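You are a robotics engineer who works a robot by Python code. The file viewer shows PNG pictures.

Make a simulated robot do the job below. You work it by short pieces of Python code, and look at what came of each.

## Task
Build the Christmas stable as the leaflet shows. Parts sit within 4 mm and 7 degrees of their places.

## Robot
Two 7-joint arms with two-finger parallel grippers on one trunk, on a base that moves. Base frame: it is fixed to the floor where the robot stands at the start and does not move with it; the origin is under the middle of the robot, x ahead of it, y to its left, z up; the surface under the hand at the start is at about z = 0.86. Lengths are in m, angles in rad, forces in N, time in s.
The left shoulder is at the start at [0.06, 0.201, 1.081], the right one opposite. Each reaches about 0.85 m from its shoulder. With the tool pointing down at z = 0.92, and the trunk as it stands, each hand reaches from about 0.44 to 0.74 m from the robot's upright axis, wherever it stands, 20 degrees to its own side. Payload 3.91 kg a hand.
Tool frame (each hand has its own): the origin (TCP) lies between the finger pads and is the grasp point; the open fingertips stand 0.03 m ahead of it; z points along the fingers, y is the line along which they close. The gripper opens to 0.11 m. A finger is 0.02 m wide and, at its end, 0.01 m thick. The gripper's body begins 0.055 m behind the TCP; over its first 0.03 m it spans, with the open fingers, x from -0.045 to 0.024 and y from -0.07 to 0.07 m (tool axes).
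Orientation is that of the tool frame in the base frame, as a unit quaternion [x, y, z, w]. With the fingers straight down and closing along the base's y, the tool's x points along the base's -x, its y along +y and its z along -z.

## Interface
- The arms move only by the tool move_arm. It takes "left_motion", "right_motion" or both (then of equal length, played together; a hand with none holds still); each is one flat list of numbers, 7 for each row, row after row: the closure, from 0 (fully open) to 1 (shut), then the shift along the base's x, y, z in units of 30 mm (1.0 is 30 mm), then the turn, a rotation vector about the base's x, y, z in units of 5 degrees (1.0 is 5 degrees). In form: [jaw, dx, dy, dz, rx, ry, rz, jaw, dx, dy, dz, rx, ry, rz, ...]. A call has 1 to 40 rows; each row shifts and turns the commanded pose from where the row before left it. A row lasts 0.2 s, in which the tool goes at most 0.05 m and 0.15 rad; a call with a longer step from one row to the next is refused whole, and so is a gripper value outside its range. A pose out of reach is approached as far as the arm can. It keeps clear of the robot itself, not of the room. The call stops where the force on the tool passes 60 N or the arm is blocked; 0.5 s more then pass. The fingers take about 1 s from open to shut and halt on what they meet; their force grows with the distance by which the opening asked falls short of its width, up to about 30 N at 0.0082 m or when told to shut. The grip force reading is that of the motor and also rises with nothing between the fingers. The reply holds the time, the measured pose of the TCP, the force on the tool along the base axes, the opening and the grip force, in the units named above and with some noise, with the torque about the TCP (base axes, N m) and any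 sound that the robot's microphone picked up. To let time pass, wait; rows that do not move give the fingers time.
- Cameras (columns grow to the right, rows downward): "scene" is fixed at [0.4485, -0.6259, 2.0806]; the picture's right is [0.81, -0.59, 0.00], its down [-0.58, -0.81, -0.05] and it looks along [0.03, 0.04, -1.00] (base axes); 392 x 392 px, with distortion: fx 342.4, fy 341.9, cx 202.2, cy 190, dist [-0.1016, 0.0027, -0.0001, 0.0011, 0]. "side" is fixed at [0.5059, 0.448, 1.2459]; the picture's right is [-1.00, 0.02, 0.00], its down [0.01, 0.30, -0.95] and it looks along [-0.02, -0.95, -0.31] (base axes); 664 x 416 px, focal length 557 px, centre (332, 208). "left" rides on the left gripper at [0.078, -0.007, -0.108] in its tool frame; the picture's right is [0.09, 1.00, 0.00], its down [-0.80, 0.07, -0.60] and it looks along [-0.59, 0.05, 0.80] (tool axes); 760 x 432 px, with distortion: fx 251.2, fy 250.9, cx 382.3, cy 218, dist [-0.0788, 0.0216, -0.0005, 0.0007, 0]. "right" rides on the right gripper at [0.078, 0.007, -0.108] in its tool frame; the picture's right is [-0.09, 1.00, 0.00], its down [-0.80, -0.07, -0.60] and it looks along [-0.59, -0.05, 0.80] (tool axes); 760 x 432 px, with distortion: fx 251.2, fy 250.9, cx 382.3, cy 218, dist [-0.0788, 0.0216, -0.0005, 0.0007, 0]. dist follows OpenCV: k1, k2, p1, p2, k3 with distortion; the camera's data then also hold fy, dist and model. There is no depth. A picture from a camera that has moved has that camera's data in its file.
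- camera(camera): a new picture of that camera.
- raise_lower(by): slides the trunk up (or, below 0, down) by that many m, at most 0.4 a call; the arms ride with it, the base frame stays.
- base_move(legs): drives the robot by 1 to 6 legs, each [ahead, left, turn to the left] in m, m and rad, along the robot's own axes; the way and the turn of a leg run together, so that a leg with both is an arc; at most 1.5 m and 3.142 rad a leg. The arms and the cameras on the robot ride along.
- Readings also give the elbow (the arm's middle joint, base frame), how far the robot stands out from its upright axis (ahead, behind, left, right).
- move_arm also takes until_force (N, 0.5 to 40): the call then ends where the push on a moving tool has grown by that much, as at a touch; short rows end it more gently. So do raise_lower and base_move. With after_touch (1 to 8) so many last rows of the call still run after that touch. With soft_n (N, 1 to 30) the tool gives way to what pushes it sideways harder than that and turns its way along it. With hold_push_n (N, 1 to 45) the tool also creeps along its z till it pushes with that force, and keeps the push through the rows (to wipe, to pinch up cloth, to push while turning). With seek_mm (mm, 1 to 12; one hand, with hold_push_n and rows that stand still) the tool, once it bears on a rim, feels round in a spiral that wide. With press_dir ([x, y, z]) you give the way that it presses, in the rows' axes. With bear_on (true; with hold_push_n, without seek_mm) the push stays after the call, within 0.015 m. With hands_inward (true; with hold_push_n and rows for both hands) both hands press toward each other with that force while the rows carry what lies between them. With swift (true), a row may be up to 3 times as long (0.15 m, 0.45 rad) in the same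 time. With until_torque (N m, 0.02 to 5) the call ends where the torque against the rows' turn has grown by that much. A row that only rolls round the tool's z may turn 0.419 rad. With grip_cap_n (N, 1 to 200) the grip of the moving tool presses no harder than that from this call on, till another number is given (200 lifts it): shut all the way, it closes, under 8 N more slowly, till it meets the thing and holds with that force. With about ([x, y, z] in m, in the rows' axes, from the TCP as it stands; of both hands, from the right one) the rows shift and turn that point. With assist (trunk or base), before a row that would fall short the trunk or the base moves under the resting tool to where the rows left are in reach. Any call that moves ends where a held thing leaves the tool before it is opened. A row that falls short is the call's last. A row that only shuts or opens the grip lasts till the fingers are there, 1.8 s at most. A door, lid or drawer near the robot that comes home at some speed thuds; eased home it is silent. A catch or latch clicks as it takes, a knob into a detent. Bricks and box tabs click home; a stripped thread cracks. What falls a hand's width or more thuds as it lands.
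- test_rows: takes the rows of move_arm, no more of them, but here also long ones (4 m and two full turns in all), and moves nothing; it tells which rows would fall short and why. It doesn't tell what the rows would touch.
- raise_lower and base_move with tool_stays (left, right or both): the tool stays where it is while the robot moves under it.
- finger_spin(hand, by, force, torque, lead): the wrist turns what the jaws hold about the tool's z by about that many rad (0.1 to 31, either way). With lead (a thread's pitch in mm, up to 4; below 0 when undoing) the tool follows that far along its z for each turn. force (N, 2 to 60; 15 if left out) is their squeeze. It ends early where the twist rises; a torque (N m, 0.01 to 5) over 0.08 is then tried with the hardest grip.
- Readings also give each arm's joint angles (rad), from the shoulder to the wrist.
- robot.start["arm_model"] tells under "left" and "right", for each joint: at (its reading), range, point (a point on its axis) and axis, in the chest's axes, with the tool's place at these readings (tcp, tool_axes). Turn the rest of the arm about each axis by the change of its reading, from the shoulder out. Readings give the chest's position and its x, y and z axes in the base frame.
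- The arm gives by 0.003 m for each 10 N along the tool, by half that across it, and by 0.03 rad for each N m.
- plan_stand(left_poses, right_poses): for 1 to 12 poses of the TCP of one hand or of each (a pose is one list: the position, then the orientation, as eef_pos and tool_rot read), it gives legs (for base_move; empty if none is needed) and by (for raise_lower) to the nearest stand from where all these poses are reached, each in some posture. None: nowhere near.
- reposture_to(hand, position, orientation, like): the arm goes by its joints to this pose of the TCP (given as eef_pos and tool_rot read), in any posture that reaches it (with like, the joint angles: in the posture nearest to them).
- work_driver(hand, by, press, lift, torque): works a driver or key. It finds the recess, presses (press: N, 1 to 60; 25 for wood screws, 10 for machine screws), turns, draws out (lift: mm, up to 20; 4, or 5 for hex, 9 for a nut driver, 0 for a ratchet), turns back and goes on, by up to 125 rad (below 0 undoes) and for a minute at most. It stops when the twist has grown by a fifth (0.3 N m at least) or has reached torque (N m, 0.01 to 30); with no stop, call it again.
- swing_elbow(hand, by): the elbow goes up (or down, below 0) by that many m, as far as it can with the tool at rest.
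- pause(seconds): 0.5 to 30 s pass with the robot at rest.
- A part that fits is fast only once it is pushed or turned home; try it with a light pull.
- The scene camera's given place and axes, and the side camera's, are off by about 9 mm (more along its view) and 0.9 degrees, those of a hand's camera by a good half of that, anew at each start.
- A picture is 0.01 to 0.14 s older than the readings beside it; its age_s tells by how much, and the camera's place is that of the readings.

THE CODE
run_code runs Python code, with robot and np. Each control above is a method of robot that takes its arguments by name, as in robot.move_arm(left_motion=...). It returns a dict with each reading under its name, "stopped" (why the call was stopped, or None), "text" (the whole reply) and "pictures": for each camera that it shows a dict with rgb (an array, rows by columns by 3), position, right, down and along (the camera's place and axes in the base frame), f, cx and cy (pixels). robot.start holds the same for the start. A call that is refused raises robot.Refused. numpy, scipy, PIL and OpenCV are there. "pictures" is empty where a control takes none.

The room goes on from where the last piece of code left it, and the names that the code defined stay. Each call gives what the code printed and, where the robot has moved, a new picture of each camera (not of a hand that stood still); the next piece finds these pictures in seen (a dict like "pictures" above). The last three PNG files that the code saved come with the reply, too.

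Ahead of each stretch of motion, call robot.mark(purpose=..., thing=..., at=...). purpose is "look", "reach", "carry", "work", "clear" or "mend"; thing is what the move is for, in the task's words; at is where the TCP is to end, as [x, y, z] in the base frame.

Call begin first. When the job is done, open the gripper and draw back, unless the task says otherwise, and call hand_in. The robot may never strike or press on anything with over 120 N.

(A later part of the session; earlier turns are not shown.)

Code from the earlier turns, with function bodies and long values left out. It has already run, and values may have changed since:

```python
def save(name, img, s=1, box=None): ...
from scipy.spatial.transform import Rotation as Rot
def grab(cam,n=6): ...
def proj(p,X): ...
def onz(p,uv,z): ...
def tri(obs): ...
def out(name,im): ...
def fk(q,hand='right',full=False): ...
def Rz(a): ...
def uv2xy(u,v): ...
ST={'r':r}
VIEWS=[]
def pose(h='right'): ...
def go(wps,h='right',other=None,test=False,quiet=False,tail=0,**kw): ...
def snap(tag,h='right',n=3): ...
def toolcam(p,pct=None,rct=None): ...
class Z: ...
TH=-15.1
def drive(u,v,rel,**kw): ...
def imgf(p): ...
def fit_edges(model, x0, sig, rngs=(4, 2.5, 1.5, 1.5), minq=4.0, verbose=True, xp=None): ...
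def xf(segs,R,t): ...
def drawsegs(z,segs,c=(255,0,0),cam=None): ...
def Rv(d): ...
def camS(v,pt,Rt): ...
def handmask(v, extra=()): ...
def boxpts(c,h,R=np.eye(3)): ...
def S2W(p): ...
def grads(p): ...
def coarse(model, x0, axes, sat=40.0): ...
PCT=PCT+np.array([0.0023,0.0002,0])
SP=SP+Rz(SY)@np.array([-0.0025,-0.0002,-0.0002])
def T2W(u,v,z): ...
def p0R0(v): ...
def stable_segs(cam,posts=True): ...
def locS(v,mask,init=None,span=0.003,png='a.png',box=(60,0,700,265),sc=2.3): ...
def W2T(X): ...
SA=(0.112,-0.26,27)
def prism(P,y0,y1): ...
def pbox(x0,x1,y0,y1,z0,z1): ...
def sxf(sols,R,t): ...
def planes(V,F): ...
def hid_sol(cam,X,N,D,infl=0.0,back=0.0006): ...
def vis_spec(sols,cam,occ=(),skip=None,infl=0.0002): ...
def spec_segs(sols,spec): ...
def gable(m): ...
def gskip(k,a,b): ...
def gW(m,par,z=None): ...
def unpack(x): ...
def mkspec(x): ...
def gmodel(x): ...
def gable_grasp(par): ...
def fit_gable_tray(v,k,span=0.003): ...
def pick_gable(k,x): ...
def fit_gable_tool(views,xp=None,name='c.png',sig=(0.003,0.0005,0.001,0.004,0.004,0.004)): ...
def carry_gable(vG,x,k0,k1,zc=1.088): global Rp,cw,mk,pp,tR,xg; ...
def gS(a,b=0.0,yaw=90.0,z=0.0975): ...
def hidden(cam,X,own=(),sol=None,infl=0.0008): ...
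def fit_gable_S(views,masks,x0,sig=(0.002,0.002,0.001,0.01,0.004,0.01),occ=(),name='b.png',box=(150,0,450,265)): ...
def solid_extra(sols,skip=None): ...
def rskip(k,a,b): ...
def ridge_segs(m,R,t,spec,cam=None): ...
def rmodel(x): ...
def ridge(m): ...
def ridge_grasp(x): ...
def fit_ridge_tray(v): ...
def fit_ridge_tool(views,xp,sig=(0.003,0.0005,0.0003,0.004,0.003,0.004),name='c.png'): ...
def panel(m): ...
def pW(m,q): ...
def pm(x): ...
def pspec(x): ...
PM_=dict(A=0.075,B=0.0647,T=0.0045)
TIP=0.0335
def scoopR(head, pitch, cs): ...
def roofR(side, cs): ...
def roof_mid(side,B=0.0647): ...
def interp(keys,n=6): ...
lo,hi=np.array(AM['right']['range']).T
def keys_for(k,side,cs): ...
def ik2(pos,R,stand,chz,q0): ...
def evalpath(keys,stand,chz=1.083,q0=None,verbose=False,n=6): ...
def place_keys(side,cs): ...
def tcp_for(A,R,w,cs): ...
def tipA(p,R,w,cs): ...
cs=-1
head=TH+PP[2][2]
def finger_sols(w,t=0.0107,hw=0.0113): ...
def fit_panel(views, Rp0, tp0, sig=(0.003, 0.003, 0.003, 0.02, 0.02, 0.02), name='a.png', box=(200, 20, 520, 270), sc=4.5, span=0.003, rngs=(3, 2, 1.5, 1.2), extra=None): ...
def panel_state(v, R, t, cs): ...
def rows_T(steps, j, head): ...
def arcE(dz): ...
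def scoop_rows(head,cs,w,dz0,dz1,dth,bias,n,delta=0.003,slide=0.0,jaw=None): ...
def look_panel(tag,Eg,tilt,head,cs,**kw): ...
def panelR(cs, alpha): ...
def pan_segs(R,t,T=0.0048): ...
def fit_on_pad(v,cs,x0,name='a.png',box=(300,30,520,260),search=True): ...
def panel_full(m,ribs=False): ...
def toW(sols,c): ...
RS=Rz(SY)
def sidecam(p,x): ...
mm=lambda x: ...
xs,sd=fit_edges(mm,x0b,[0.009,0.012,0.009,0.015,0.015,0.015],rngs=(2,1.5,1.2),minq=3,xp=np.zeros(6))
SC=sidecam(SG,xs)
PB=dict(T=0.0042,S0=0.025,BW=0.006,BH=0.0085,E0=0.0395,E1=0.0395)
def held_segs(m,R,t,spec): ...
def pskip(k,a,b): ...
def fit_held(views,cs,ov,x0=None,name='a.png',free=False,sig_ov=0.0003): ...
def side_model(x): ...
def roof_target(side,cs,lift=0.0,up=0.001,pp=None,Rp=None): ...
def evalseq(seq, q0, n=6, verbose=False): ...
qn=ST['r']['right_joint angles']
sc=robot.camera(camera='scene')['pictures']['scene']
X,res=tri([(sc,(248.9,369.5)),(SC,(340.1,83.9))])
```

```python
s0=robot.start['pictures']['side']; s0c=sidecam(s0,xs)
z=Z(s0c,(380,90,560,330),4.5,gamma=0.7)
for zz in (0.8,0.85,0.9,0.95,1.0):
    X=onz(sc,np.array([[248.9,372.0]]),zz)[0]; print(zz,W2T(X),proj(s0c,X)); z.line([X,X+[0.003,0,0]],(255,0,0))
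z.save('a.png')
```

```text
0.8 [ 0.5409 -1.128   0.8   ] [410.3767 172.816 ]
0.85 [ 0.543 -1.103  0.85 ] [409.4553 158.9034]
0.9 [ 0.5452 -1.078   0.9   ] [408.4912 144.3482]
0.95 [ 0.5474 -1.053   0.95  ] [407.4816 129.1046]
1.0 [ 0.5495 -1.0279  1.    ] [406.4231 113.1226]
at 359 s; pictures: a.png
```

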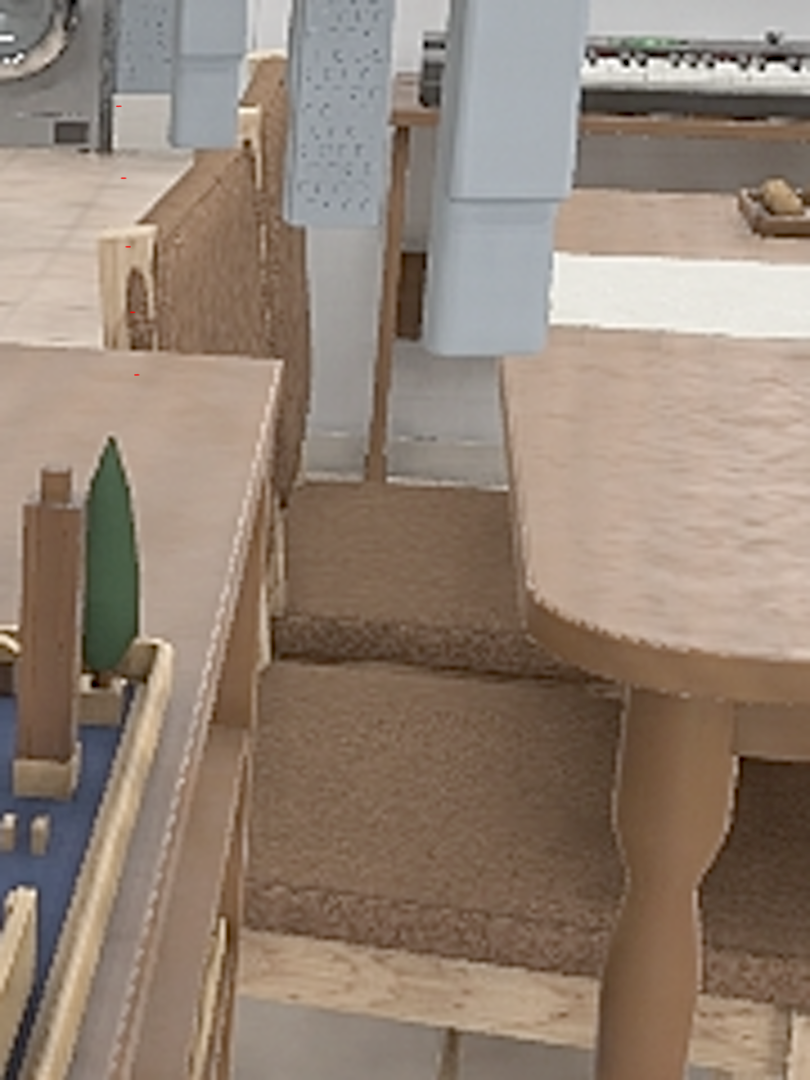

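```python
def box_dist(P,lo_,hi_): return np.linalg.norm(np.maximum(np.maximum(np.array(lo_)-P,P-np.array(hi_)),0),axis=1)
def clearance(p,R,held=True):
    pts=[np.array([[x,0,z] for x in np.linspace(-0.065,0.065,5) for z in np.linspace(0.02,0.172,6)])] if held else []
    pts+=[np.array([[x,y,z] for x in(-0.045,0.024) for y in(-0.07,0,0.07) for z in(-0.055,-0.11)]+[[0.105,0,-0.11],[0.09,0,-0.14],[0,0,0.033]])]
    Pw=np.vstack(pts)@R.T+p; Pt=Pw@Rz(TH); Ps=(Pw-SP)@RS
    a=np.array([0.79,0.865]); b=np.array([0.94,1.14]); d=b-a; q=Pt[:,[0,2]]; t=np.clip((q-a)@d/(d@d),0,1)
    dl=np.hypot(np.linalg.norm(q-(a+t[:,None]*d),axis=1),np.maximum(np.maximum(-0.47-Pt[:,1],Pt[:,1]+0.0),0))
    roof=0.18-np.abs(Ps[:,1])*0.532; ds=np.linalg.norm(np.c_[np.maximum(np.abs(Ps[:,0])-0.078,0),np.maximum(np.abs(Ps[:,1])-0.135,0),np.maximum(Ps[:,2]-roof-0.006,0)*0.88],axis=1)
    dt=box_dist(Pt,[0.46,-0.372,0.8],[0.492,-0.34,0.982]); 
    return np.array([dl.min(),ds.min(),dt.min(),Pw[:,2].min()-0.88])
def stT(stand): return (*uv2xy(*stand[:2]),stand[2]+TH)
def fkW(q,stand,chz=1.083):
    st=stT(stand); Rc=Rz(st[2]); pl,Rl=fk(q); return Rc@pl+np.array([st[0],st[1],chz]),Rc@Rl
def sweep(q0,q1,stand,verbose=False):
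    C=[];P=[]
    for a in np.linspace(0,1,21):
        p,R=fkW(np.array(q0)+(np.array(q1)-q0)*a,stand); C.append(clearance(p,R)); P.append(p)
        if verbose and round(a*20)%2==0: print('  %.1f'%a,np.round(W2T(p),3),'dir',np.round(Rz(TH).T@R[:,2],2),'x',np.round(Rz(TH).T@R[:,0],2),np.round(C[-1],3))
    P=np.array(P); d=P[-1]-P[0]; t=np.clip((P-P[0])@d/(d@d),0,1); dev=np.linalg.norm(P-P[0]-t[:,None]*d,axis=1).max()
    return np.min(C,0),dev,min(P[0,2],P[-1,2])-P[:,2].min()
def solve_like(p,R,stand,q):
    for _ in range(3): q,e=ik2(p,R,stT(stand),1.083,np.array(q))
    return q,e
for SR in [SA,(0.06,-0.33,10),(0.03,-0.42,0),(0.03,-0.36,15)]:
  for H1 in [(T2W(0.60,-0.16,1.16),20),(T2W(0.58,-0.2,1.2),15)]:
    err,mar,jump,Q=evalseq([(SA,[(H1[0],scoopR(TH,H1[1],-1))])],qn,n=10); q1=Q[-1]
    for lift in (0.07,0.12):
        Wp,Rw_,_,_=roof_target(-1,-1,lift); q2,e=solve_like(Wp,Rw_,SR,[0.8,0.6,0,1.5,-0.9,-0.9,-0.8])
        C,dev,sink=sweep(q1,q2,SR)
        print(SR,np.round(W2T(H1[0]),2),lift,'q1',np.round(q1,2),'q2',np.round(q2,2),'clear',np.round(C,3),'dev %.2f sink %.3f'%(dev,sink))
```

```text
(0.112, -0.26, 27) [ 0.6  -0.16  1.16] 0.07 q1 [-1.03  0.36 -0.43  2.08 -1.65  1.07  0.53] q2 [ 1.46  0.57 -0.32  1.3  -1.2  -1.42 -0.14] clear [0.    0.    0.173 0.003] dev 0.25 sink 0.086
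(0.112, -0.26, 27) [ 0.6  -0.16  1.16] 0.12 q1 [-1.03  0.36 -0.43  2.08 -1.65  1.07  0.53] q2 [ 1.44  0.49 -0.35  1.28 -1.23 -1.4  -0.03] clear [0.    0.    0.18  0.032] dev 0.25 sink 0.108
(0.112, -0.26, 27) [ 0.58 -0.2   1.2 ] 0.07 q1 [-1.11  0.17 -0.43  2.18 -1.7   1.2   0.47] q2 [ 1.46  0.57 -0.32  1.3  -1.2  -1.42 -0.14] clear [0.    0.    0.172 0.038] dev 0.25 sink 0.060
(0.112, -0.26, 27) [ 0.58 -0.2   1.2 ] 0.12 q1 [-1.11  0.17 -0.43  2.18 -1.7   1.2   0.47] q2 [ 1.44  0.49 -0.35  1.28 -1.23 -1.4  -0.03] clear [0.    0.    0.179 0.069] dev 0.25 sink 0.080
(0.06, -0.33, 10) [ 0.6  -0.16  1.16] 0.07 q1 [-1.03  0.36 -0.43  2.08 -1.65  1.07  0.53] q2 [ 0.95  0.51 -0.12  1.49 -1.18 -1.04 -0.39] clear [0.001 0.    0.106 0.029] dev 0.15 sink 0.062
(0.06, -0.33, 10) [ 0.6  -0.16  1.16] 0.12 q1 [-1.03  0.36 -0.43  2.08 -1.65  1.07  0.53] q2 [ 0.92  0.42 -0.13  1.47 -1.24 -0.98 -0.27] clear [0.003 0.    0.112 0.062] dev 0.15 sink 0.083
(0.06, -0.33, 10) [ 0.58 -0.2   1.2 ] 0.07 q1 [-1.11  0.17 -0.43  2.18 -1.7   1.2   0.47] q2 [ 0.95  0.51 -0.12  1.49 -1.18 -1.04 -0.39] clear [0.018 0.    0.127 0.063] dev 0.16 sink 0.038
(0.06, -0.33, 10) [ 0.58 -0.2   1.2 ] 0.12 q1 [-1.11  0.17 -0.43  2.18 -1.7   1.2   0.47] q2 [ 0.92  0.42 -0.13  1.47 -1.24 -0.98 -0.27] clear [0.029 0.    0.139 0.098] dev 0.15 sink 0.055
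(0.03, -0.42, 0) [ 0.6  -0.16  1.16] 0.07 q1 [-1.03  0.36 -0.43  2.08 -1.65  1.07  0.53] q2 [ 0.64  0.55  0.06  1.6  -0.94 -0.8  -0.72] clear [0.101 0.    0.154 0.023] dev 0.13 sink 0.065
(0.03, -0.42, 0) [ 0.6  -0.16  1.16] 0.12 q1 [-1.03  0.36 -0.43  2.08 -1.65  1.07  0.53] q2 [ 0.62  0.46  0.08  1.58 -1.01 -0.71 -0.6 ] clear [0.117 0.    0.16  0.056] dev 0.12 sink 0.086
(0.03, -0.42, 0) [ 0.58 -0.2   1.2 ] 0.07 q1 [-1.11  0.17 -0.43  2.18 -1.7   1.2   0.47] q2 [ 0.64  0.55  0.06  1.6  -0.94 -0.8  -0.72] clear [0.122 0.    0.187 0.056] dev 0.13 sink 0.040
(0.03, -0.42, 0) [ 0.58 -0.2   1.2 ] 0.12 q1 [-1.11  0.17 -0.43  2.18 -1.7   1.2   0.47] q2 [ 0.62  0.46  0.08  1.58 -1.01 -0.71 -0.6 ] clear [0.141 0.    0.196 0.091] dev 0.12 sink 0.059
(0.03, -0.36, 15) [ 0.6  -0.16  1.16] 0.07 q1 [-1.03  0.36 -0.43  2.08 -1.65  1.07  0.53] q2 [ 0.98  0.49 -0.13  1.52 -1.11 -1.02 -0.42] clear [0.002 0.    0.093 0.022] dev 0.16 sink 0.067
(0.03, -0.36, 15) [ 0.6  -0.16  1.16] 0.12 q1 [-1.03  0.36 -0.43  2.08 -1.65  1.07  0.53] q2 [ 0.95  0.4  -0.14  1.5  -1.18 -0.96 -0.3 ] clear [0.011 0.    0.103 0.055] dev 0.15 sink 0.088
(0.03, -0.36, 15) [ 0.58 -0.2   1.2 ] 0.07 q1 [-1.11  0.17 -0.43  2.18 -1.7   1.2   0.47] q2 [ 0.98  0.49 -0.13  1.52 -1.11 -1.02 -0.42] clear [0.025 0.    0.113 0.055] dev 0.16 sink 0.043
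(0.03, -0.36, 15) [ 0.58 -0.2   1.2 ] 0.12 q1 [-1.11  0.17 -0.43  2.18 -1.7   1.2   0.47] q2 [ 0.95  0.4  -0.14  1.5  -1.18 -0.96 -0.3 ] clear [0.036 0.    0.127 0.09 ] dev 0.15 sink 0.061
at 359 s; pictures: none, as the robot has not moved
```

```python
res=[]
for SR in [(0.0,-0.40,27),(0.02,-0.40,12),(0.03,-0.42,0)]:
  for H1 in [(T2W(0.60,-0.15,1.14),22),(T2W(0.60,-0.15,1.2),22)]:
    err,mar,jump,Q=evalseq([(SA,[(H1[0],scoopR(TH,H1[1],-1))])],qn,n=10); q1=Q[-1]
    for u2 in (0.53,0.58):
      for v2 in (-0.66,-0.74,-0.82):
        for z2 in (1.14,1.2):
            R2=Rz(TH)@Rv([np.radians(20),0,0])@scoopR(0,0,-1); p2=T2W(u2,v2,z2)
            q2,e=solve_like(p2,R2,SR,[0.3,0.5,0,1.9,-0.6,-0.9,-1.0]); C,dev,sink=sweep(q1,q2,SR)
            if C.min()>0.04 and dev<0.18 and sink<0.05: print(SR,np.round(W2T(H1[0]),2),(u2,v2,z2),'q2',np.round(q2,2),'clear',np.round(C,3),'dev %.2f sink %.3f'%(dev,sink))
print(Rz(TH).T@roof_target(-1,-1)[1],Rz(TH).T@R2)
```

```text
[[ 0.0348 -0.0185  0.9992]
 [-0.8823  0.4691  0.0394]
 [-0.4695 -0.8829  0.    ]] [[-0.     -0.      1.    ]
 [-0.9397  0.342   0.    ]
 [-0.342  -0.9397  0.    ]]
at 359 s; pictures: none, as the robot has not moved
```

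```python
for SR in [(0.0,-0.40,27),(0.03,-0.42,0)]:
  for H1 in [(T2W(0.60,-0.15,1.14),25),(T2W(0.60,-0.15,1.08),28)]:
    err,mar,jump,Q=evalseq([(SA,[(H1[0],scoopR(TH,H1[1],-1))])],qn,n=10); q1=Q[-1]; print('q1',np.round(q1,2),W2T(fkW(q1,SR)[0]))
    for u2,v2,z2,pt in ((0.53,-0.66,1.14,0),(0.53,-0.74,1.2,0),(0.53,-0.7,1.25,0),(0.56,-0.8,1.25,0),(0.55,-0.7,1.14,10)):
        R2=Rz(TH)@scoopR(0,pt,-1)@Rv([0,0,np.radians(20)]); p2=T2W(u2,v2,z2)
        q2,e=solve_like(p2,R2,SR,[0.3,0.5,0,1.9,-0.6,-0.9,-1.0]); C,dev,sink=sweep(q1,q2,SR)
        print(SR,(u2,v2,z2,pt),'e %.3f'%e,'q2',np.round(q2,2),'clear',np.round(C,3),'dev %.2f sink %.3f'%(dev,sink))
print(Rz(TH).T@R2)
sweep(q1,q2,SR,True)
```

```text
q1 [-0.99  0.39 -0.4   2.04 -1.57  1.02  0.49] [ 0.488 -0.29   1.14 ]
(0.0, -0.4, 27) (0.53, -0.66, 1.14, 0) e 0.000 q2 [ 0.6  -0.12 -0.29  2.45 -0.54 -1.   -1.18] clear [ 0.13   0.077  0.036 -0.014] dev 0.12 sink 0.121
(0.0, -0.4, 27) (0.53, -0.74, 1.2, 0) e 0.000 q2 [ 0.67 -0.25 -0.43  2.23 -0.98 -0.82 -0.76] clear [0.116 0.052 0.083 0.04 ] dev 0.12 sink 0.080
(0.0, -0.4, 27) (0.53, -0.7, 1.25, 0) e 0.000 q2 [ 0.54 -0.42 -0.3   2.22 -0.85 -0.52 -0.82] clear [0.139 0.115 0.099 0.073] dev 0.10 sink 0.052
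(0.0, -0.4, 27) (0.56, -0.8, 1.25, 0) e 0.000 q2 [ 0.72 -0.18 -0.46  1.94 -1.21 -0.79 -0.42] clear [0.09  0.051 0.096 0.082] dev 0.14 sink 0.049
(0.0, -0.4, 27) (0.55, -0.7, 1.14, 10) e 0.000 q2 [ 0.62 -0.16 -0.33  2.29 -0.77 -0.68 -0.95] clear [0.122 0.022 0.068 0.011] dev 0.11 sink 0.102
q1 [-0.94  0.51 -0.4   2.1  -1.64  0.94  0.68] [ 0.488 -0.29   1.08 ]
(0.0, -0.4, 27) (0.53, -0.66, 1.14, 0) e 0.000 q2 [ 0.6  -0.12 -0.29  2.45 -0.54 -1.   -1.18] clear [ 0.129  0.075  0.007 -0.058] dev 0.11 sink 0.096
(0.0, -0.4, 27) (0.53, -0.74, 1.2, 0) e 0.000 q2 [ 0.67 -0.25 -0.43  2.23 -0.98 -0.82 -0.76] clear [ 0.116  0.046  0.047 -0.008] dev 0.11 sink 0.059
(0.0, -0.4, 27) (0.53, -0.7, 1.25, 0) e 0.000 q2 [ 0.54 -0.42 -0.3   2.22 -0.85 -0.52 -0.82] clear [0.134 0.107 0.062 0.025] dev 0.09 sink 0.034
(0.0, -0.4, 27) (0.56, -0.8, 1.25, 0) e 0.000 q2 [ 0.72 -0.18 -0.46  1.94 -1.21 -0.79 -0.42] clear [0.082 0.032 0.05  0.027] dev 0.13 sink 0.035
(0.0, -0.4, 27) (0.55, -0.7, 1.14, 10) e 0.000 q2 [ 0.62 -0.16 -0.33  2.29 -0.77 -0.68 -0.95] clear [ 0.123  0.016  0.042 -0.031] dev 0.10 sink 0.077
q1 [-0.99  0.39 -0.4   2.04 -1.57  1.02  0.49] [ 0.5148 -0.5435  1.14  ]
(0.03, -0.42, 0) (0.53, -0.66, 1.14, 0) e 0.000 q2 [ 0.1   0.2   0.03  2.36 -0.08 -0.99 -1.53] clear [ 0.165  0.058  0.049 -0.013] dev 0.13 sink 0.117
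(0.03, -0.42, 0) (0.53, -0.74, 1.2, 0) e 0.000 q2 [ 0.29 -0.02  0.    2.22 -0.47 -0.68 -1.19] clear [0.176 0.048 0.146 0.032] dev 0.09 sink 0.082
(0.03, -0.42, 0) (0.53, -0.7, 1.25, 0) e 0.000 q2 [ 0.27 -0.11  0.18  2.18 -0.18 -0.5  -1.39] clear [0.186 0.057 0.139 0.049] dev 0.07 sink 0.066
(0.03, -0.42, 0) (0.56, -0.8, 1.25, 0) e 0.000 q2 [ 0.34 -0.   -0.05  1.95 -0.84 -0.54 -0.81] clear [0.166 0.    0.152 0.08 ] dev 0.07 sink 0.049
(0.03, -0.42, 0) (0.55, -0.7, 1.14, 10) e 0.000 q2 [ 0.15  0.12 -0.01  2.23 -0.17 -0.61 -1.45] clear [0.174 0.034 0.114 0.005] dev 0.10 sink 0.102
q1 [-0.94  0.51 -0.4   2.1  -1.64  0.94  0.68] [ 0.5148 -0.5435  1.08  ]
(0.03, -0.42, 0) (0.53, -0.66, 1.14, 0) e 0.000 q2 [ 0.1   0.2   0.03  2.36 -0.08 -0.99 -1.53] clear [ 0.162  0.047  0.039 -0.058] dev 0.11 sink 0.096
(0.03, -0.42, 0) (0.53, -0.74, 1.2, 0) e 0.000 q2 [ 0.29 -0.02  0.    2.22 -0.47 -0.68 -1.19] clear [ 0.174  0.038  0.113 -0.016] dev 0.07 sink 0.064
(0.03, -0.42, 0) (0.53, -0.7, 1.25, 0) e 0.000 q2 [ 0.27 -0.11  0.18  2.18 -0.18 -0.5  -1.39] clear [ 0.176  0.047  0.113 -0.   ] dev 0.06 sink 0.050
(0.03, -0.42, 0) (0.56, -0.8, 1.25, 0) e 0.000 q2 [ 0.34 -0.   -0.05  1.95 -0.84 -0.54 -0.81] clear [0.153 0.    0.113 0.025] dev 0.06 sink 0.036
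(0.03, -0.42, 0) (0.55, -0.7, 1.14, 10) e 0.000 q2 [ 0.15  0.12 -0.01  2.23 -0.17 -0.61 -1.45] clear [ 0.17   0.027  0.107 -0.039] dev 0.09 sink 0.080
[[-0.0594 -0.1632  0.9848]
 [-0.9397  0.342   0.    ]
 [-0.3368 -0.9254 -0.1736]]
  0.0 [ 0.515 -0.544  1.08 ] dir [ 0.79 -0.4  -0.47] x [-0.45 -0.89 -0.  ] [0.182 0.047 0.113 0.119]
  0.1 [ 0.503 -0.554  1.042] dir [ 0.68 -0.33 -0.65] x [-0.41 -0.91  0.04] [0.176 0.069 0.115 0.048]
  0.2 [ 0.492 -0.555  1.016] dir [ 0.6  -0.21 -0.78] x [-0.33 -0.94  0.  ] [0.185 0.097 0.121 0.003]
  0.3 [ 0.485 -0.551  1.002] dir [ 0.54 -0.07 -0.84] x [-0.26 -0.96 -0.09] [ 0.198  0.118  0.12  -0.028]
  0.4 [ 0.485 -0.545  1.   ] dir [ 0.53  0.09 -0.85] x [-0.18 -0.96 -0.21] [ 0.202  0.133  0.111 -0.039]
  0.5 [ 0.493 -0.544  1.01 ] dir [ 0.56  0.21 -0.8 ] x [-0.11 -0.94 -0.33] [ 0.196  0.138  0.107 -0.029]
  0.6 [ 0.506 -0.551  1.028] dir [ 0.64  0.3  -0.71] x [-0.04 -0.91 -0.42] [ 0.181  0.131  0.119 -0.002]
  0.7 [ 0.523 -0.57   1.053] dir [ 0.74  0.32 -0.59] x [ 0.01 -0.88 -0.47] [0.17  0.104 0.155 0.041]
  0.8 [ 0.539 -0.601  1.081] dir [ 0.85  0.28 -0.45] x [ 0.04 -0.88 -0.47] [0.176 0.061 0.201 0.093]
  0.9 [ 0.549 -0.646  1.111] dir [ 0.94  0.17 -0.31] x [ 0.02 -0.91 -0.42] [0.197 0.027 0.239 0.15 ]
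  1.0 [ 0.55 -0.7   1.14] dir [ 0.98  0.   -0.17] x [-0.06 -0.94 -0.34] [0.252 0.038 0.287 0.197]
at 359 s; pictures: none, as the robot has not moved
```

```python
SR=(0.0,-0.40,27)
Wp,Rw_,tp_,tR=roof_target(-1,-1)
robot.mark(purpose='carry',thing='roof panel',at=[float(a) for a in Wp])
p,R=pose(); h=Rz(head)[:,0]
wp=[(p-h*0.006+[0,0,0.025],None,None),(T2W(0.63,-0.15,1.11),None,None)]
t=go(wp,test=True); assert 'every row' in t['text']
go(wp,step=0.03,blend=0.012)
drive(*SR)
v=snap('P2 carried'); print(v['q'])
m,Rq,tq,xh=fit_held([v],cs,0.0126)
def roof_path(side,cs,lift=0.035):
    Wh,Rh,_,_=roof_target(side,cs,lift)
    return [(T2W(0.655,-0.53,1.125),scoopR(TH,32,cs),None),(T2W(0.635,-0.72,1.16),Rv(Rot.from_matrix(Rh@scoopR(TH,32,cs).T).as_rotvec()*0.65)@scoopR(TH,32,cs),None),(Wh+[0,0,0.055],Rh,None),(Wh,Rh,None)]
wp=roof_path(-1,-1)
print(np.min([clearance(*k) for k in interp([pose()]+[w[:2] for w in wp],10)],0))
err,mar,jump,Q=evalseq([(SR,[w[:2] for w in wp])],v['q'],n=8); print(err,mar,jump); print(np.round(Q[::2],2))
t=go(wp,test=True,step=0.03,rstep=0.08,blend=0.04)
```

```text
7 rows: every row is in reach
right t 360.7 stop None pos [ 0.5692 -0.3081  1.1108] yaw 75.04 tilt [-15.7  -58.86] F [0.0, 0.5, -0.7] T [0.0, 0.07, 0.02] w 0.0076 g 29.5
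   >> right joints allow a turn about the tool's z of: [4.538, -3.491]
right t 362.6 stop None pos [ 0.4172 -0.4124  1.1124] yaw 75.22 tilt [-15.53 -58.97] F [0.4, 0.3, -1.2] T [0.06, 0.1, 0.01] w 0.0076 g 29.9
base [-0.1046, -0.381, 0.202] uv [-0.0017 -0.3951] rel 26.7 chest [-0.1119, -0.395, 1.0844] 11.830227006315429 [0.541, 0.289, 0.407, 0.301]
view 109 P2 carried cam in tool [ 0.0785  0.0077 -0.1071]
[-1.189, 0.593, -0.791, 1.983, -1.435, 0.709, 0.473]
n 141 med 0.37 in 0.77
side -0.67 y 4.84 ov 12.87 rot [-1.22  0.33 -0.21] BH,E,S0,BW [ 8.01 40.   25.    5.  ] sd [0.18 0.12 0.29 2.95 0.95 2.17 0.02 0.04 0.02 0.02]
[0.0713 0.0295 0.0991 0.116 ]
0.0009603144355332702 [0.1361 0.4458 0.4073 0.5875 0.05   1.2772 1.6244] 1.8630769485836907
[[-1.16  0.58 -0.76  1.98 -1.45  0.73  0.48]
 [-1.03  0.42 -0.77  2.05 -1.63  0.67  0.46]
 [-0.87  0.29 -0.78  2.06 -1.76  0.58  0.39]
 [-0.69  0.2  -0.8   2.02 -1.82  0.44  0.28]
 [-0.51  0.18 -0.83  1.92 -1.77  0.24  0.12]
 [-0.2   0.07 -0.62  1.98 -2.42  0.2   0.7 ]
 [ 2.01  0.18  1.57  2.   -2.64  0.26  0.76]
 [ 2.1   0.57  1.79  1.99 -2.4   0.37  0.26]
 [ 2.11  0.87  1.9   1.96 -2.28  0.42 -0.08]
 [ 2.05  1.14  1.99  1.89 -2.15  0.48 -0.45]
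 [ 1.98  1.37  2.1   1.8  -2.02  0.55 -0.78]
 [ 1.96  1.47  2.14  1.69 -1.88  0.51 -1.01]
 [ 1.95  1.51  2.16  1.57 -1.67  0.45 -1.26]
 [ 1.95  1.54  2.14  1.58 -1.67  0.43 -1.28]
 [ 1.95  1.57  2.13  1.58 -1.67  0.42 -1.31]
 [ 1.95  1.59  2.11  1.58 -1.66  0.4  -1.34]
 [ 1.96  1.61  2.09  1.58 -1.64  0.38 -1.38]]
25 rows: every row is in reach
at 363 s; pictures: scene, right, left, side, a.png
```

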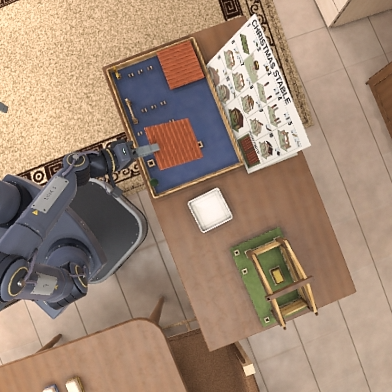

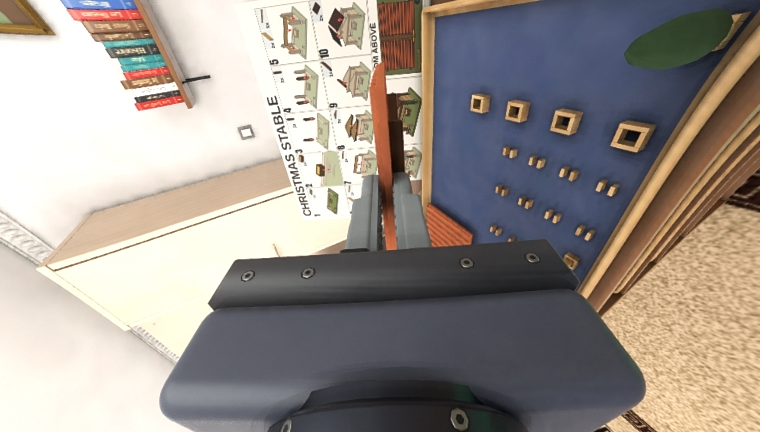

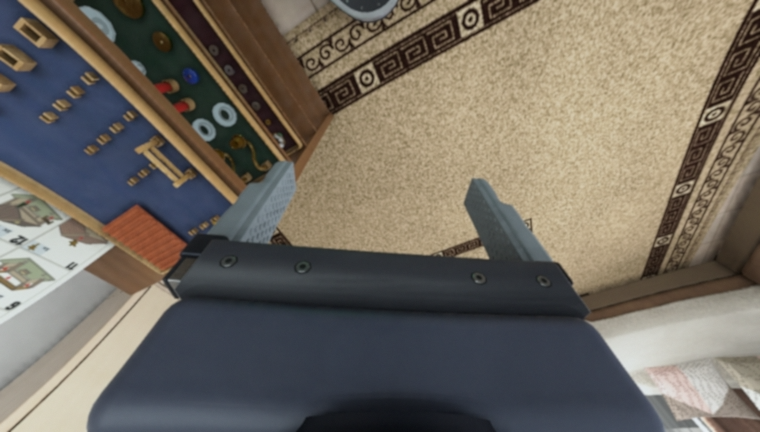

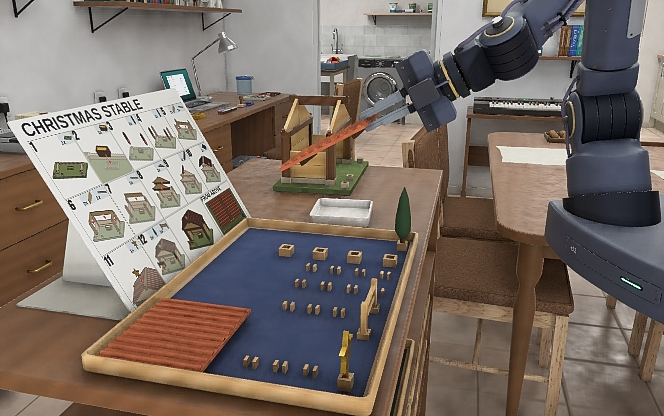

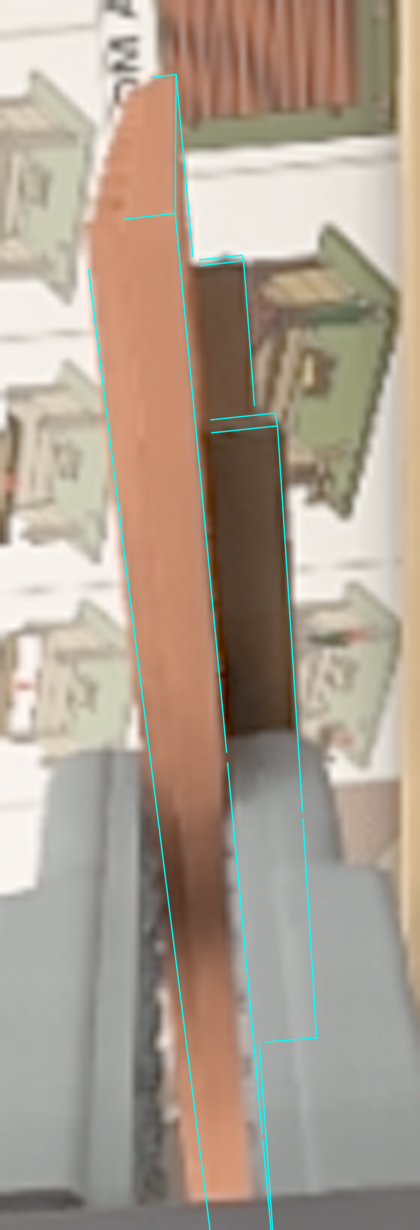

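```python
r=go(wp,step=0.03,rstep=0.08,blend=0.04,tail=2)
v=snap('P2 high'); print(v['q'],r['right_elbow'],W2T(np.array(r['right_elbow'])))
save('b.png',v['rgb'],2.2,(0,0,760,330))
sp_=grab('side',6); Z(sp_,(260,60,420,200),7,gamma=0.7).save('c.png')
```

```text
right t 370.1 stop None pos [ 0.4062 -1.0217  1.0648] yaw 77.15 tilt [  1.75 -90.66] F [-0.08, -0.05, -1.25] T [0.0, 0.07, -0.01] w 0.0076 g 29.8
   >> right joints allow a turn about the tool's z of: [3.491, -4.014]
view 110 P2 high cam in tool [ 0.0781  0.0048 -0.1082]
[0.586, 0.74, -1.04, 1.606, -0.686, -1.429, -0.248] [0.2177, -0.7295, 1.2748] [ 0.4002 -0.6476  1.2748]
at 370 s; pictures: scene, right, side, b.png, c.png
```

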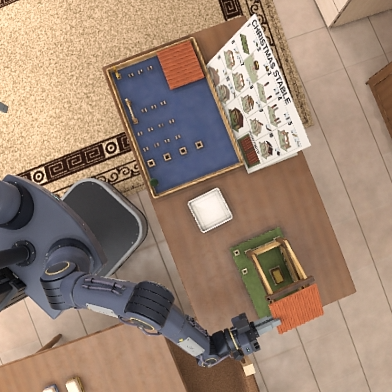

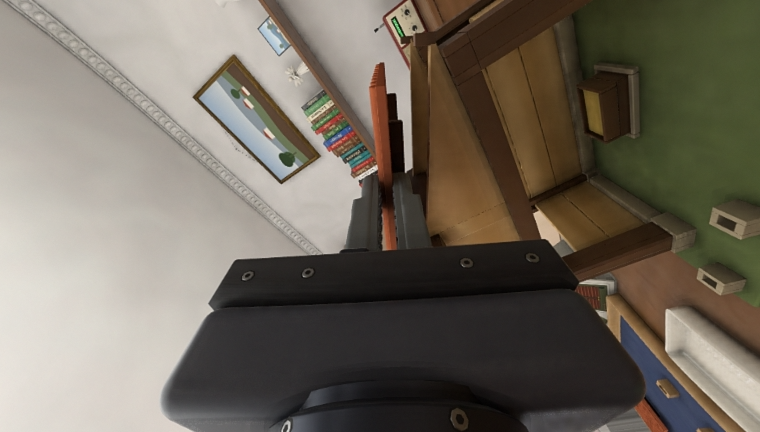

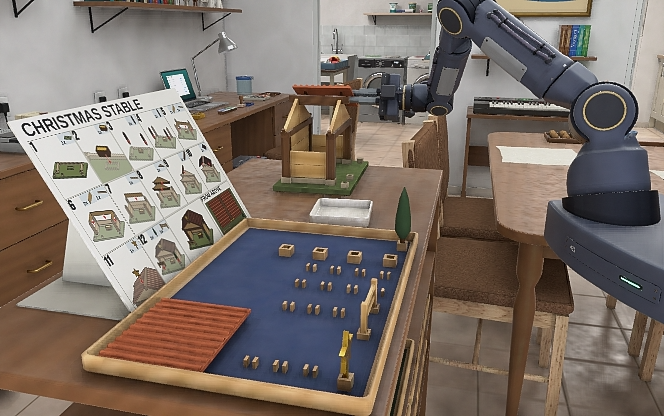

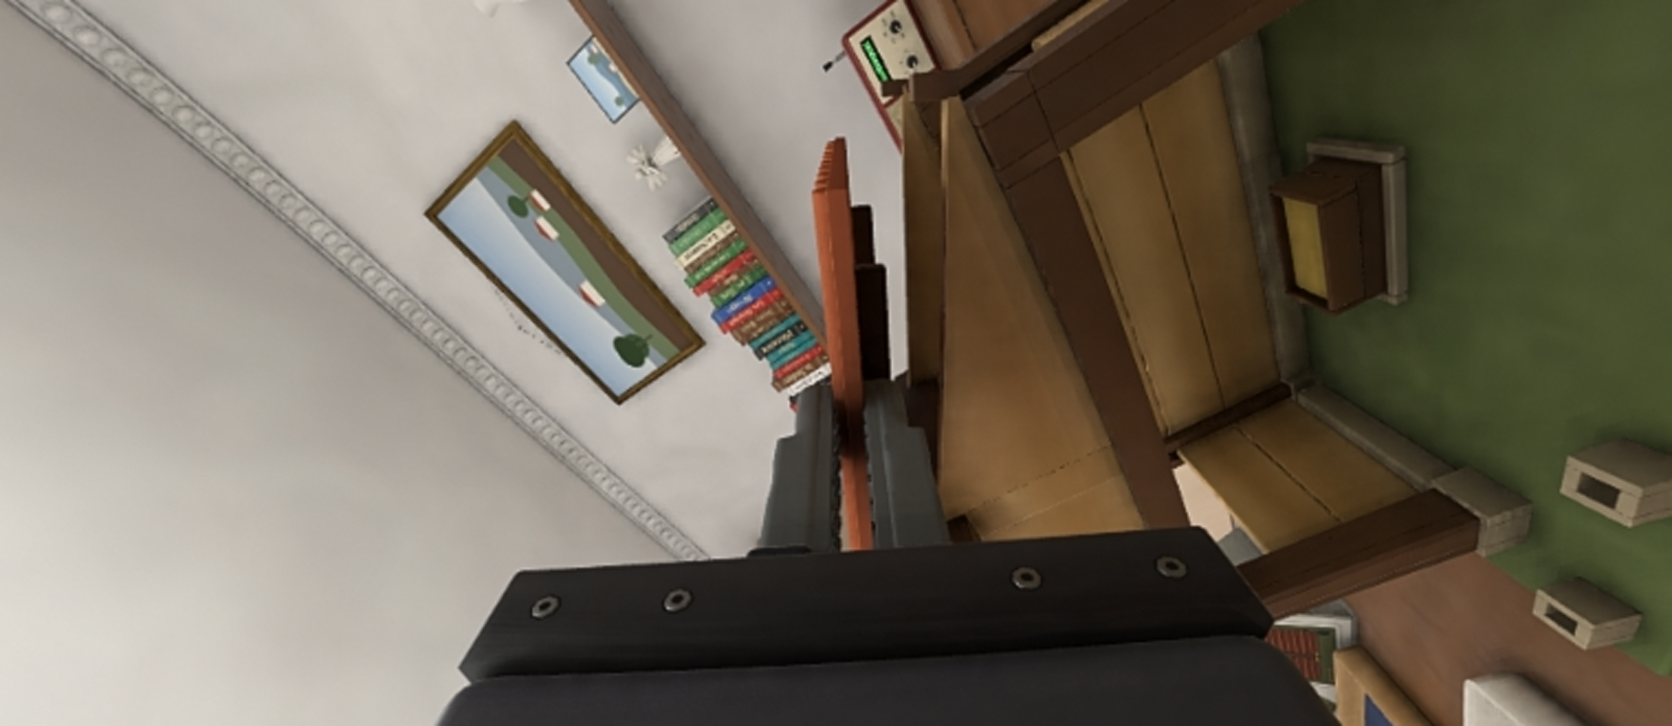

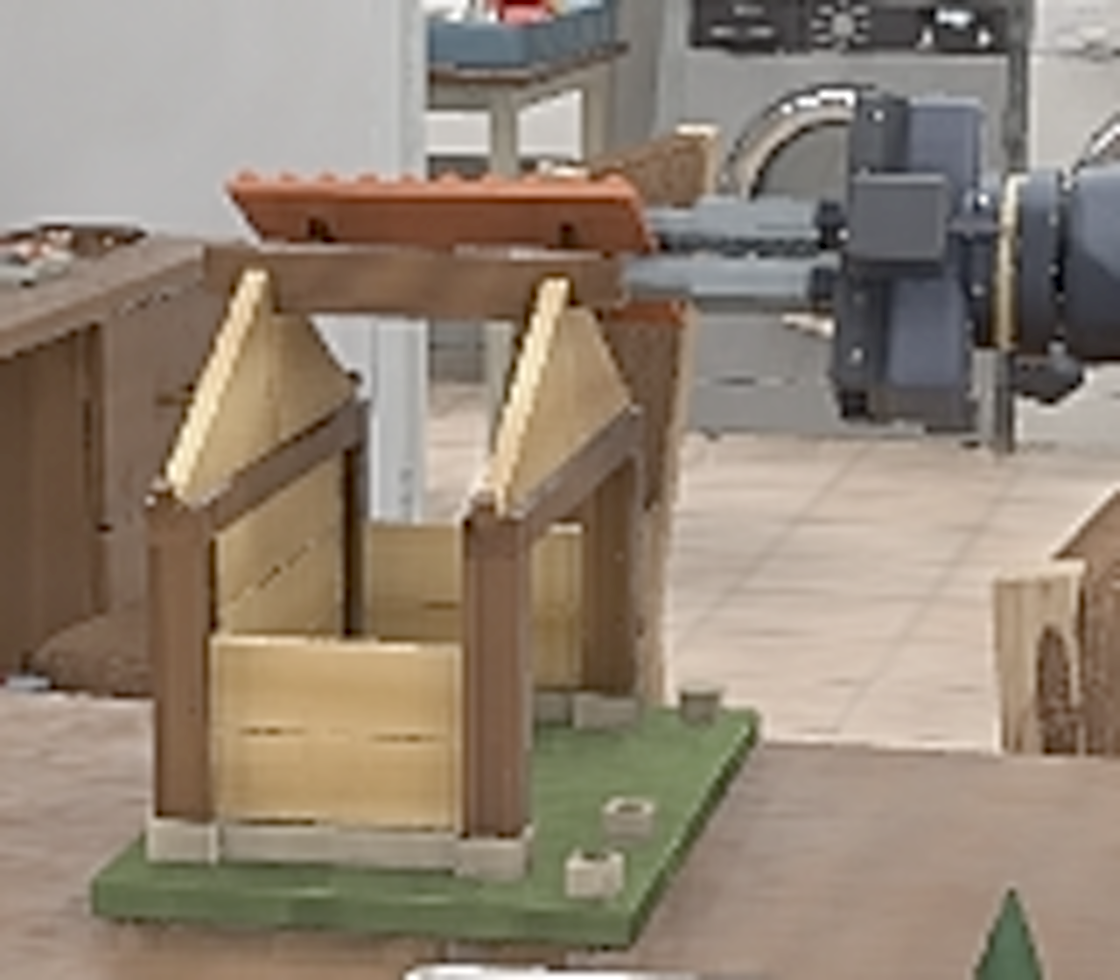

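```python
def fit_held2(views,cs,ov,name='b.png',xp=None):
    m_=handmask(views[0]); m_[170:]=0
    for q in views: imgf(q); grads(q)
    def un(x):
        m=dict(PB); m.update(BH=x[6],E0=x[7],E1=x[7]); return m,panelR(cs,0)@Rv(x[3:6]),np.array([x[0],-cs*x[1],TIP-ov])
    xp=np.array([0,0.0039,0.004,0,0,0,0.008,0.04]) if xp is None else xp
    m,R,t=un(xp); sp=vis_spec(sxf(panel_full(m),R,t),PCT,skip=pskip); B=PM_['B']; sy=np.sign((R.T@(PCT-t))[1])
    def mm(x):
        m,R,t=un(x); S=held_segs(m,R,t,sp)
        S+=xf([(np.array([0.0075,y0,m['T']+x[2]]),np.array([0.0075,y0+0.03,m['T']+x[2]]),0) for y0 in(-0.06,-0.03,0,0.03)],R,t)
        return [(toolcam(q),S,m_) for q in views]
    x=coarse(mm,xp,[(0,np.arange(-0.002,0.0021,0.0005)),(4,np.arange(-0.012,0.0201,0.004))])
    x,sd=fit_edges(mm,x,[0.002,0.0002,0.0005,0.002,0.02,0.01,0.0005,0.0005],rngs=(1.5,1.2,1.2),minq=2.5,xp=xp)
    print('side %.2f y %.2f rib %.2f'%tuple(x[:3]*1000),'rot',np.round(np.degrees(x[3:6]),2),'BH,E',np.round(x[6:]*1000,2),'sd',np.round(sd*1000,2))
    out(name,np.hstack([drawsegs(Z(toolcam(q),(355,50,425,190),8,gamma=0.55),mm(x)[0][1],(0,255,255)).im for q in views]))
    return un(x)[1:]+(x,)
Rp,pp,xh=fit_held2([v],cs,0.0126)
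mk=handmask(v,[V for V,F in sxf(panel_full(PB),Rp,pp)]+[boxpts([0,0,0.1],[0.066,0.006,0.08])])
locS(v,mk,span=0.004,box=(330,0,760,300),sc=3.5)
def roof_err(v,side):
    m,e,n=roof_mid(side); pt,Rt=v['S']; P=pt+Rt@pp; R=Rt@Rp; tR=np.c_[[1.,0,0],np.cross(n,[1.,0,0]),n]
    o=[]
    for s in (0.020,0.130):
        X=P+R[:,0]*s-m; o+=[X@e,X@n]
    rot=np.degrees(Rot.from_matrix(tR.T@R).as_rotvec())
    print('  centre a %.2f | front: down-slope %.2f lift %.2f | back: down-slope %.2f lift %.2f | rot(roll,pitch,skew)'%((P+R[:,0]*0.075)[0]*1000,*(np.array(o)*1000)),np.round(rot,2))
    return P,R
roof_err(v,-1)
```

```text
n 160 med 0.13 in 0.98
side -0.83 y 4.18 rib 4.53 rot [ 0.11  0.02 -0.23] BH,E [ 8.6 40. ] sd [0.11 0.08 0.07 1.47 0.82 1.83 0.08 0.16]
n 508 med 0.31 in 0.78
tool in S [-94.7537 -65.7798 178.9013] yaw 90.54 tilt [ 22.9504 -87.4294] corr [-0.7  2.3 -1.2] [0.24 0.33 0.77] sd [0.14 0.07 0.06]
  centre a 1.08 | front: down-slope -18.50 lift 25.26 | back: down-slope -18.98 lift 23.99 | rot(roll,pitch,skew) [0.25 0.66 0.25]
at 370 s; pictures: b.png, a.png
```

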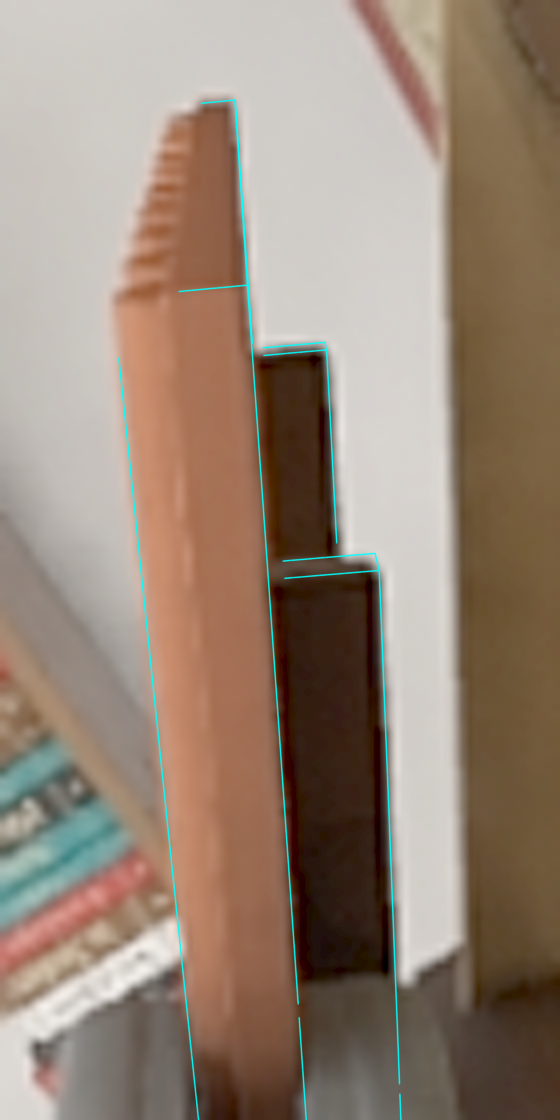

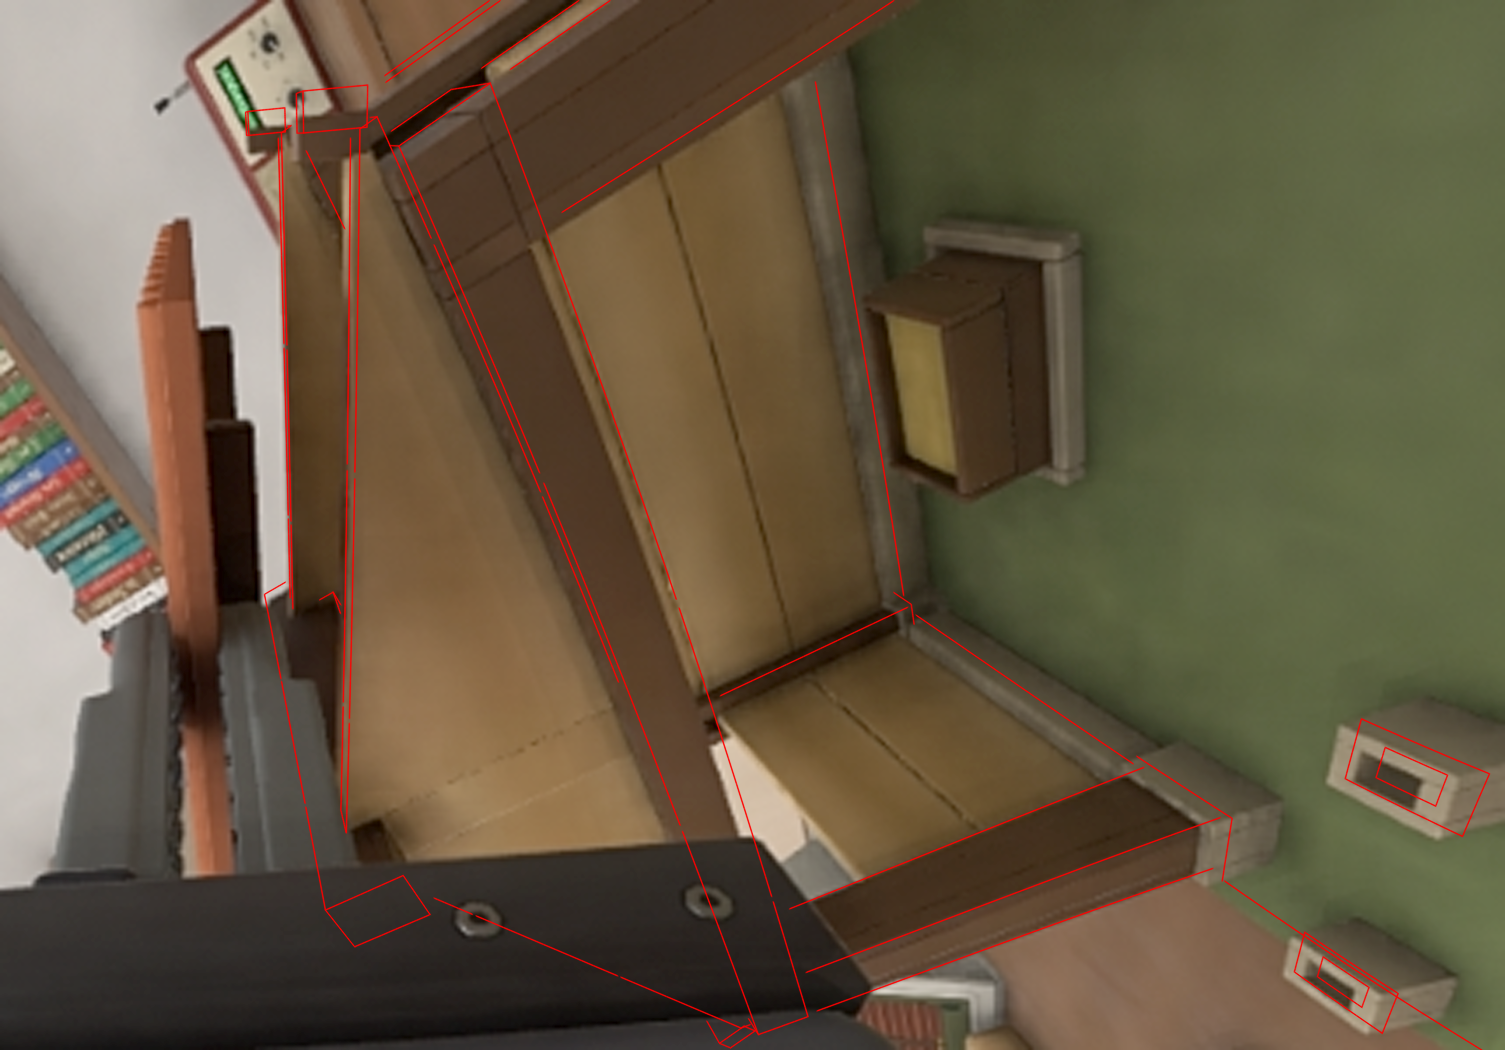

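```python
def locS3(v,mask,init=None,span=0.008,step=0.002,png='a.png',box=(330,0,760,300),sc=3.5,gamma=0.6,sigR=0.008):
    p0,R0=p0R0(v); imgf(v); grads(v); x=np.zeros(6) if init is None else np.array(init,float)
    S=stable_segs(p0+x[:3]+R0@PCT); mdl=lambda x:[(camS(v,p0+x[:3],Rv(x[3:])@R0),S,mask)]
    if span:
        g=np.arange(-span,span+1e-6,step); x=coarse(mdl,x,[(0,g),(1,g),(2,g)])
        g=np.arange(-step,step+1e-6,step/3); x=coarse(mdl,x,[(0,g),(1,g),(2,g)]); print('coarse',np.round(x*1000,1))
    for rn in ((3,2),(1.5,1.2)):
        S=stable_segs(p0+x[:3]+R0@PCT); x,sd=fit_edges(mdl,x,[0.005]*3+[sigR]*3,rngs=rn,minq=3,xp=np.zeros(6),verbose=rn[0]<2)
    pt,Rt=p0+x[:3],Rv(x[3:])@R0; v['S']=(pt,Rt); v['dS']=x
    print('tool in S',np.round(pt*1000,2),'corr',np.round(x[:3]*1000,1),np.round(np.degrees(x[3:]),2),'sd',np.round(sd[:3]*1000,2))
    if png: drawsegs(Z(camS(v,pt,Rt),box,sc,gamma=gamma),S).save(png)
locS3(v,mk); P,R=roof_err(v,-1)
```

```text
coarse [-4.7  2.  -2.7  0.   0.   0. ]
n 854 med 0.32 in 0.88
tool in S [-97.69 -68.6  176.75] corr [-3.6 -0.6 -3.3] [0.54 0.26 0.31] sd [0.11 0.05 0.03]
  centre a -1.82 | front: down-slope -14.76 lift 24.89 | back: down-slope -14.53 lift 24.16 | rot(roll,pitch,skew) [ 0.55  0.38 -0.12]
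at 370 s; pictures: a.png
```

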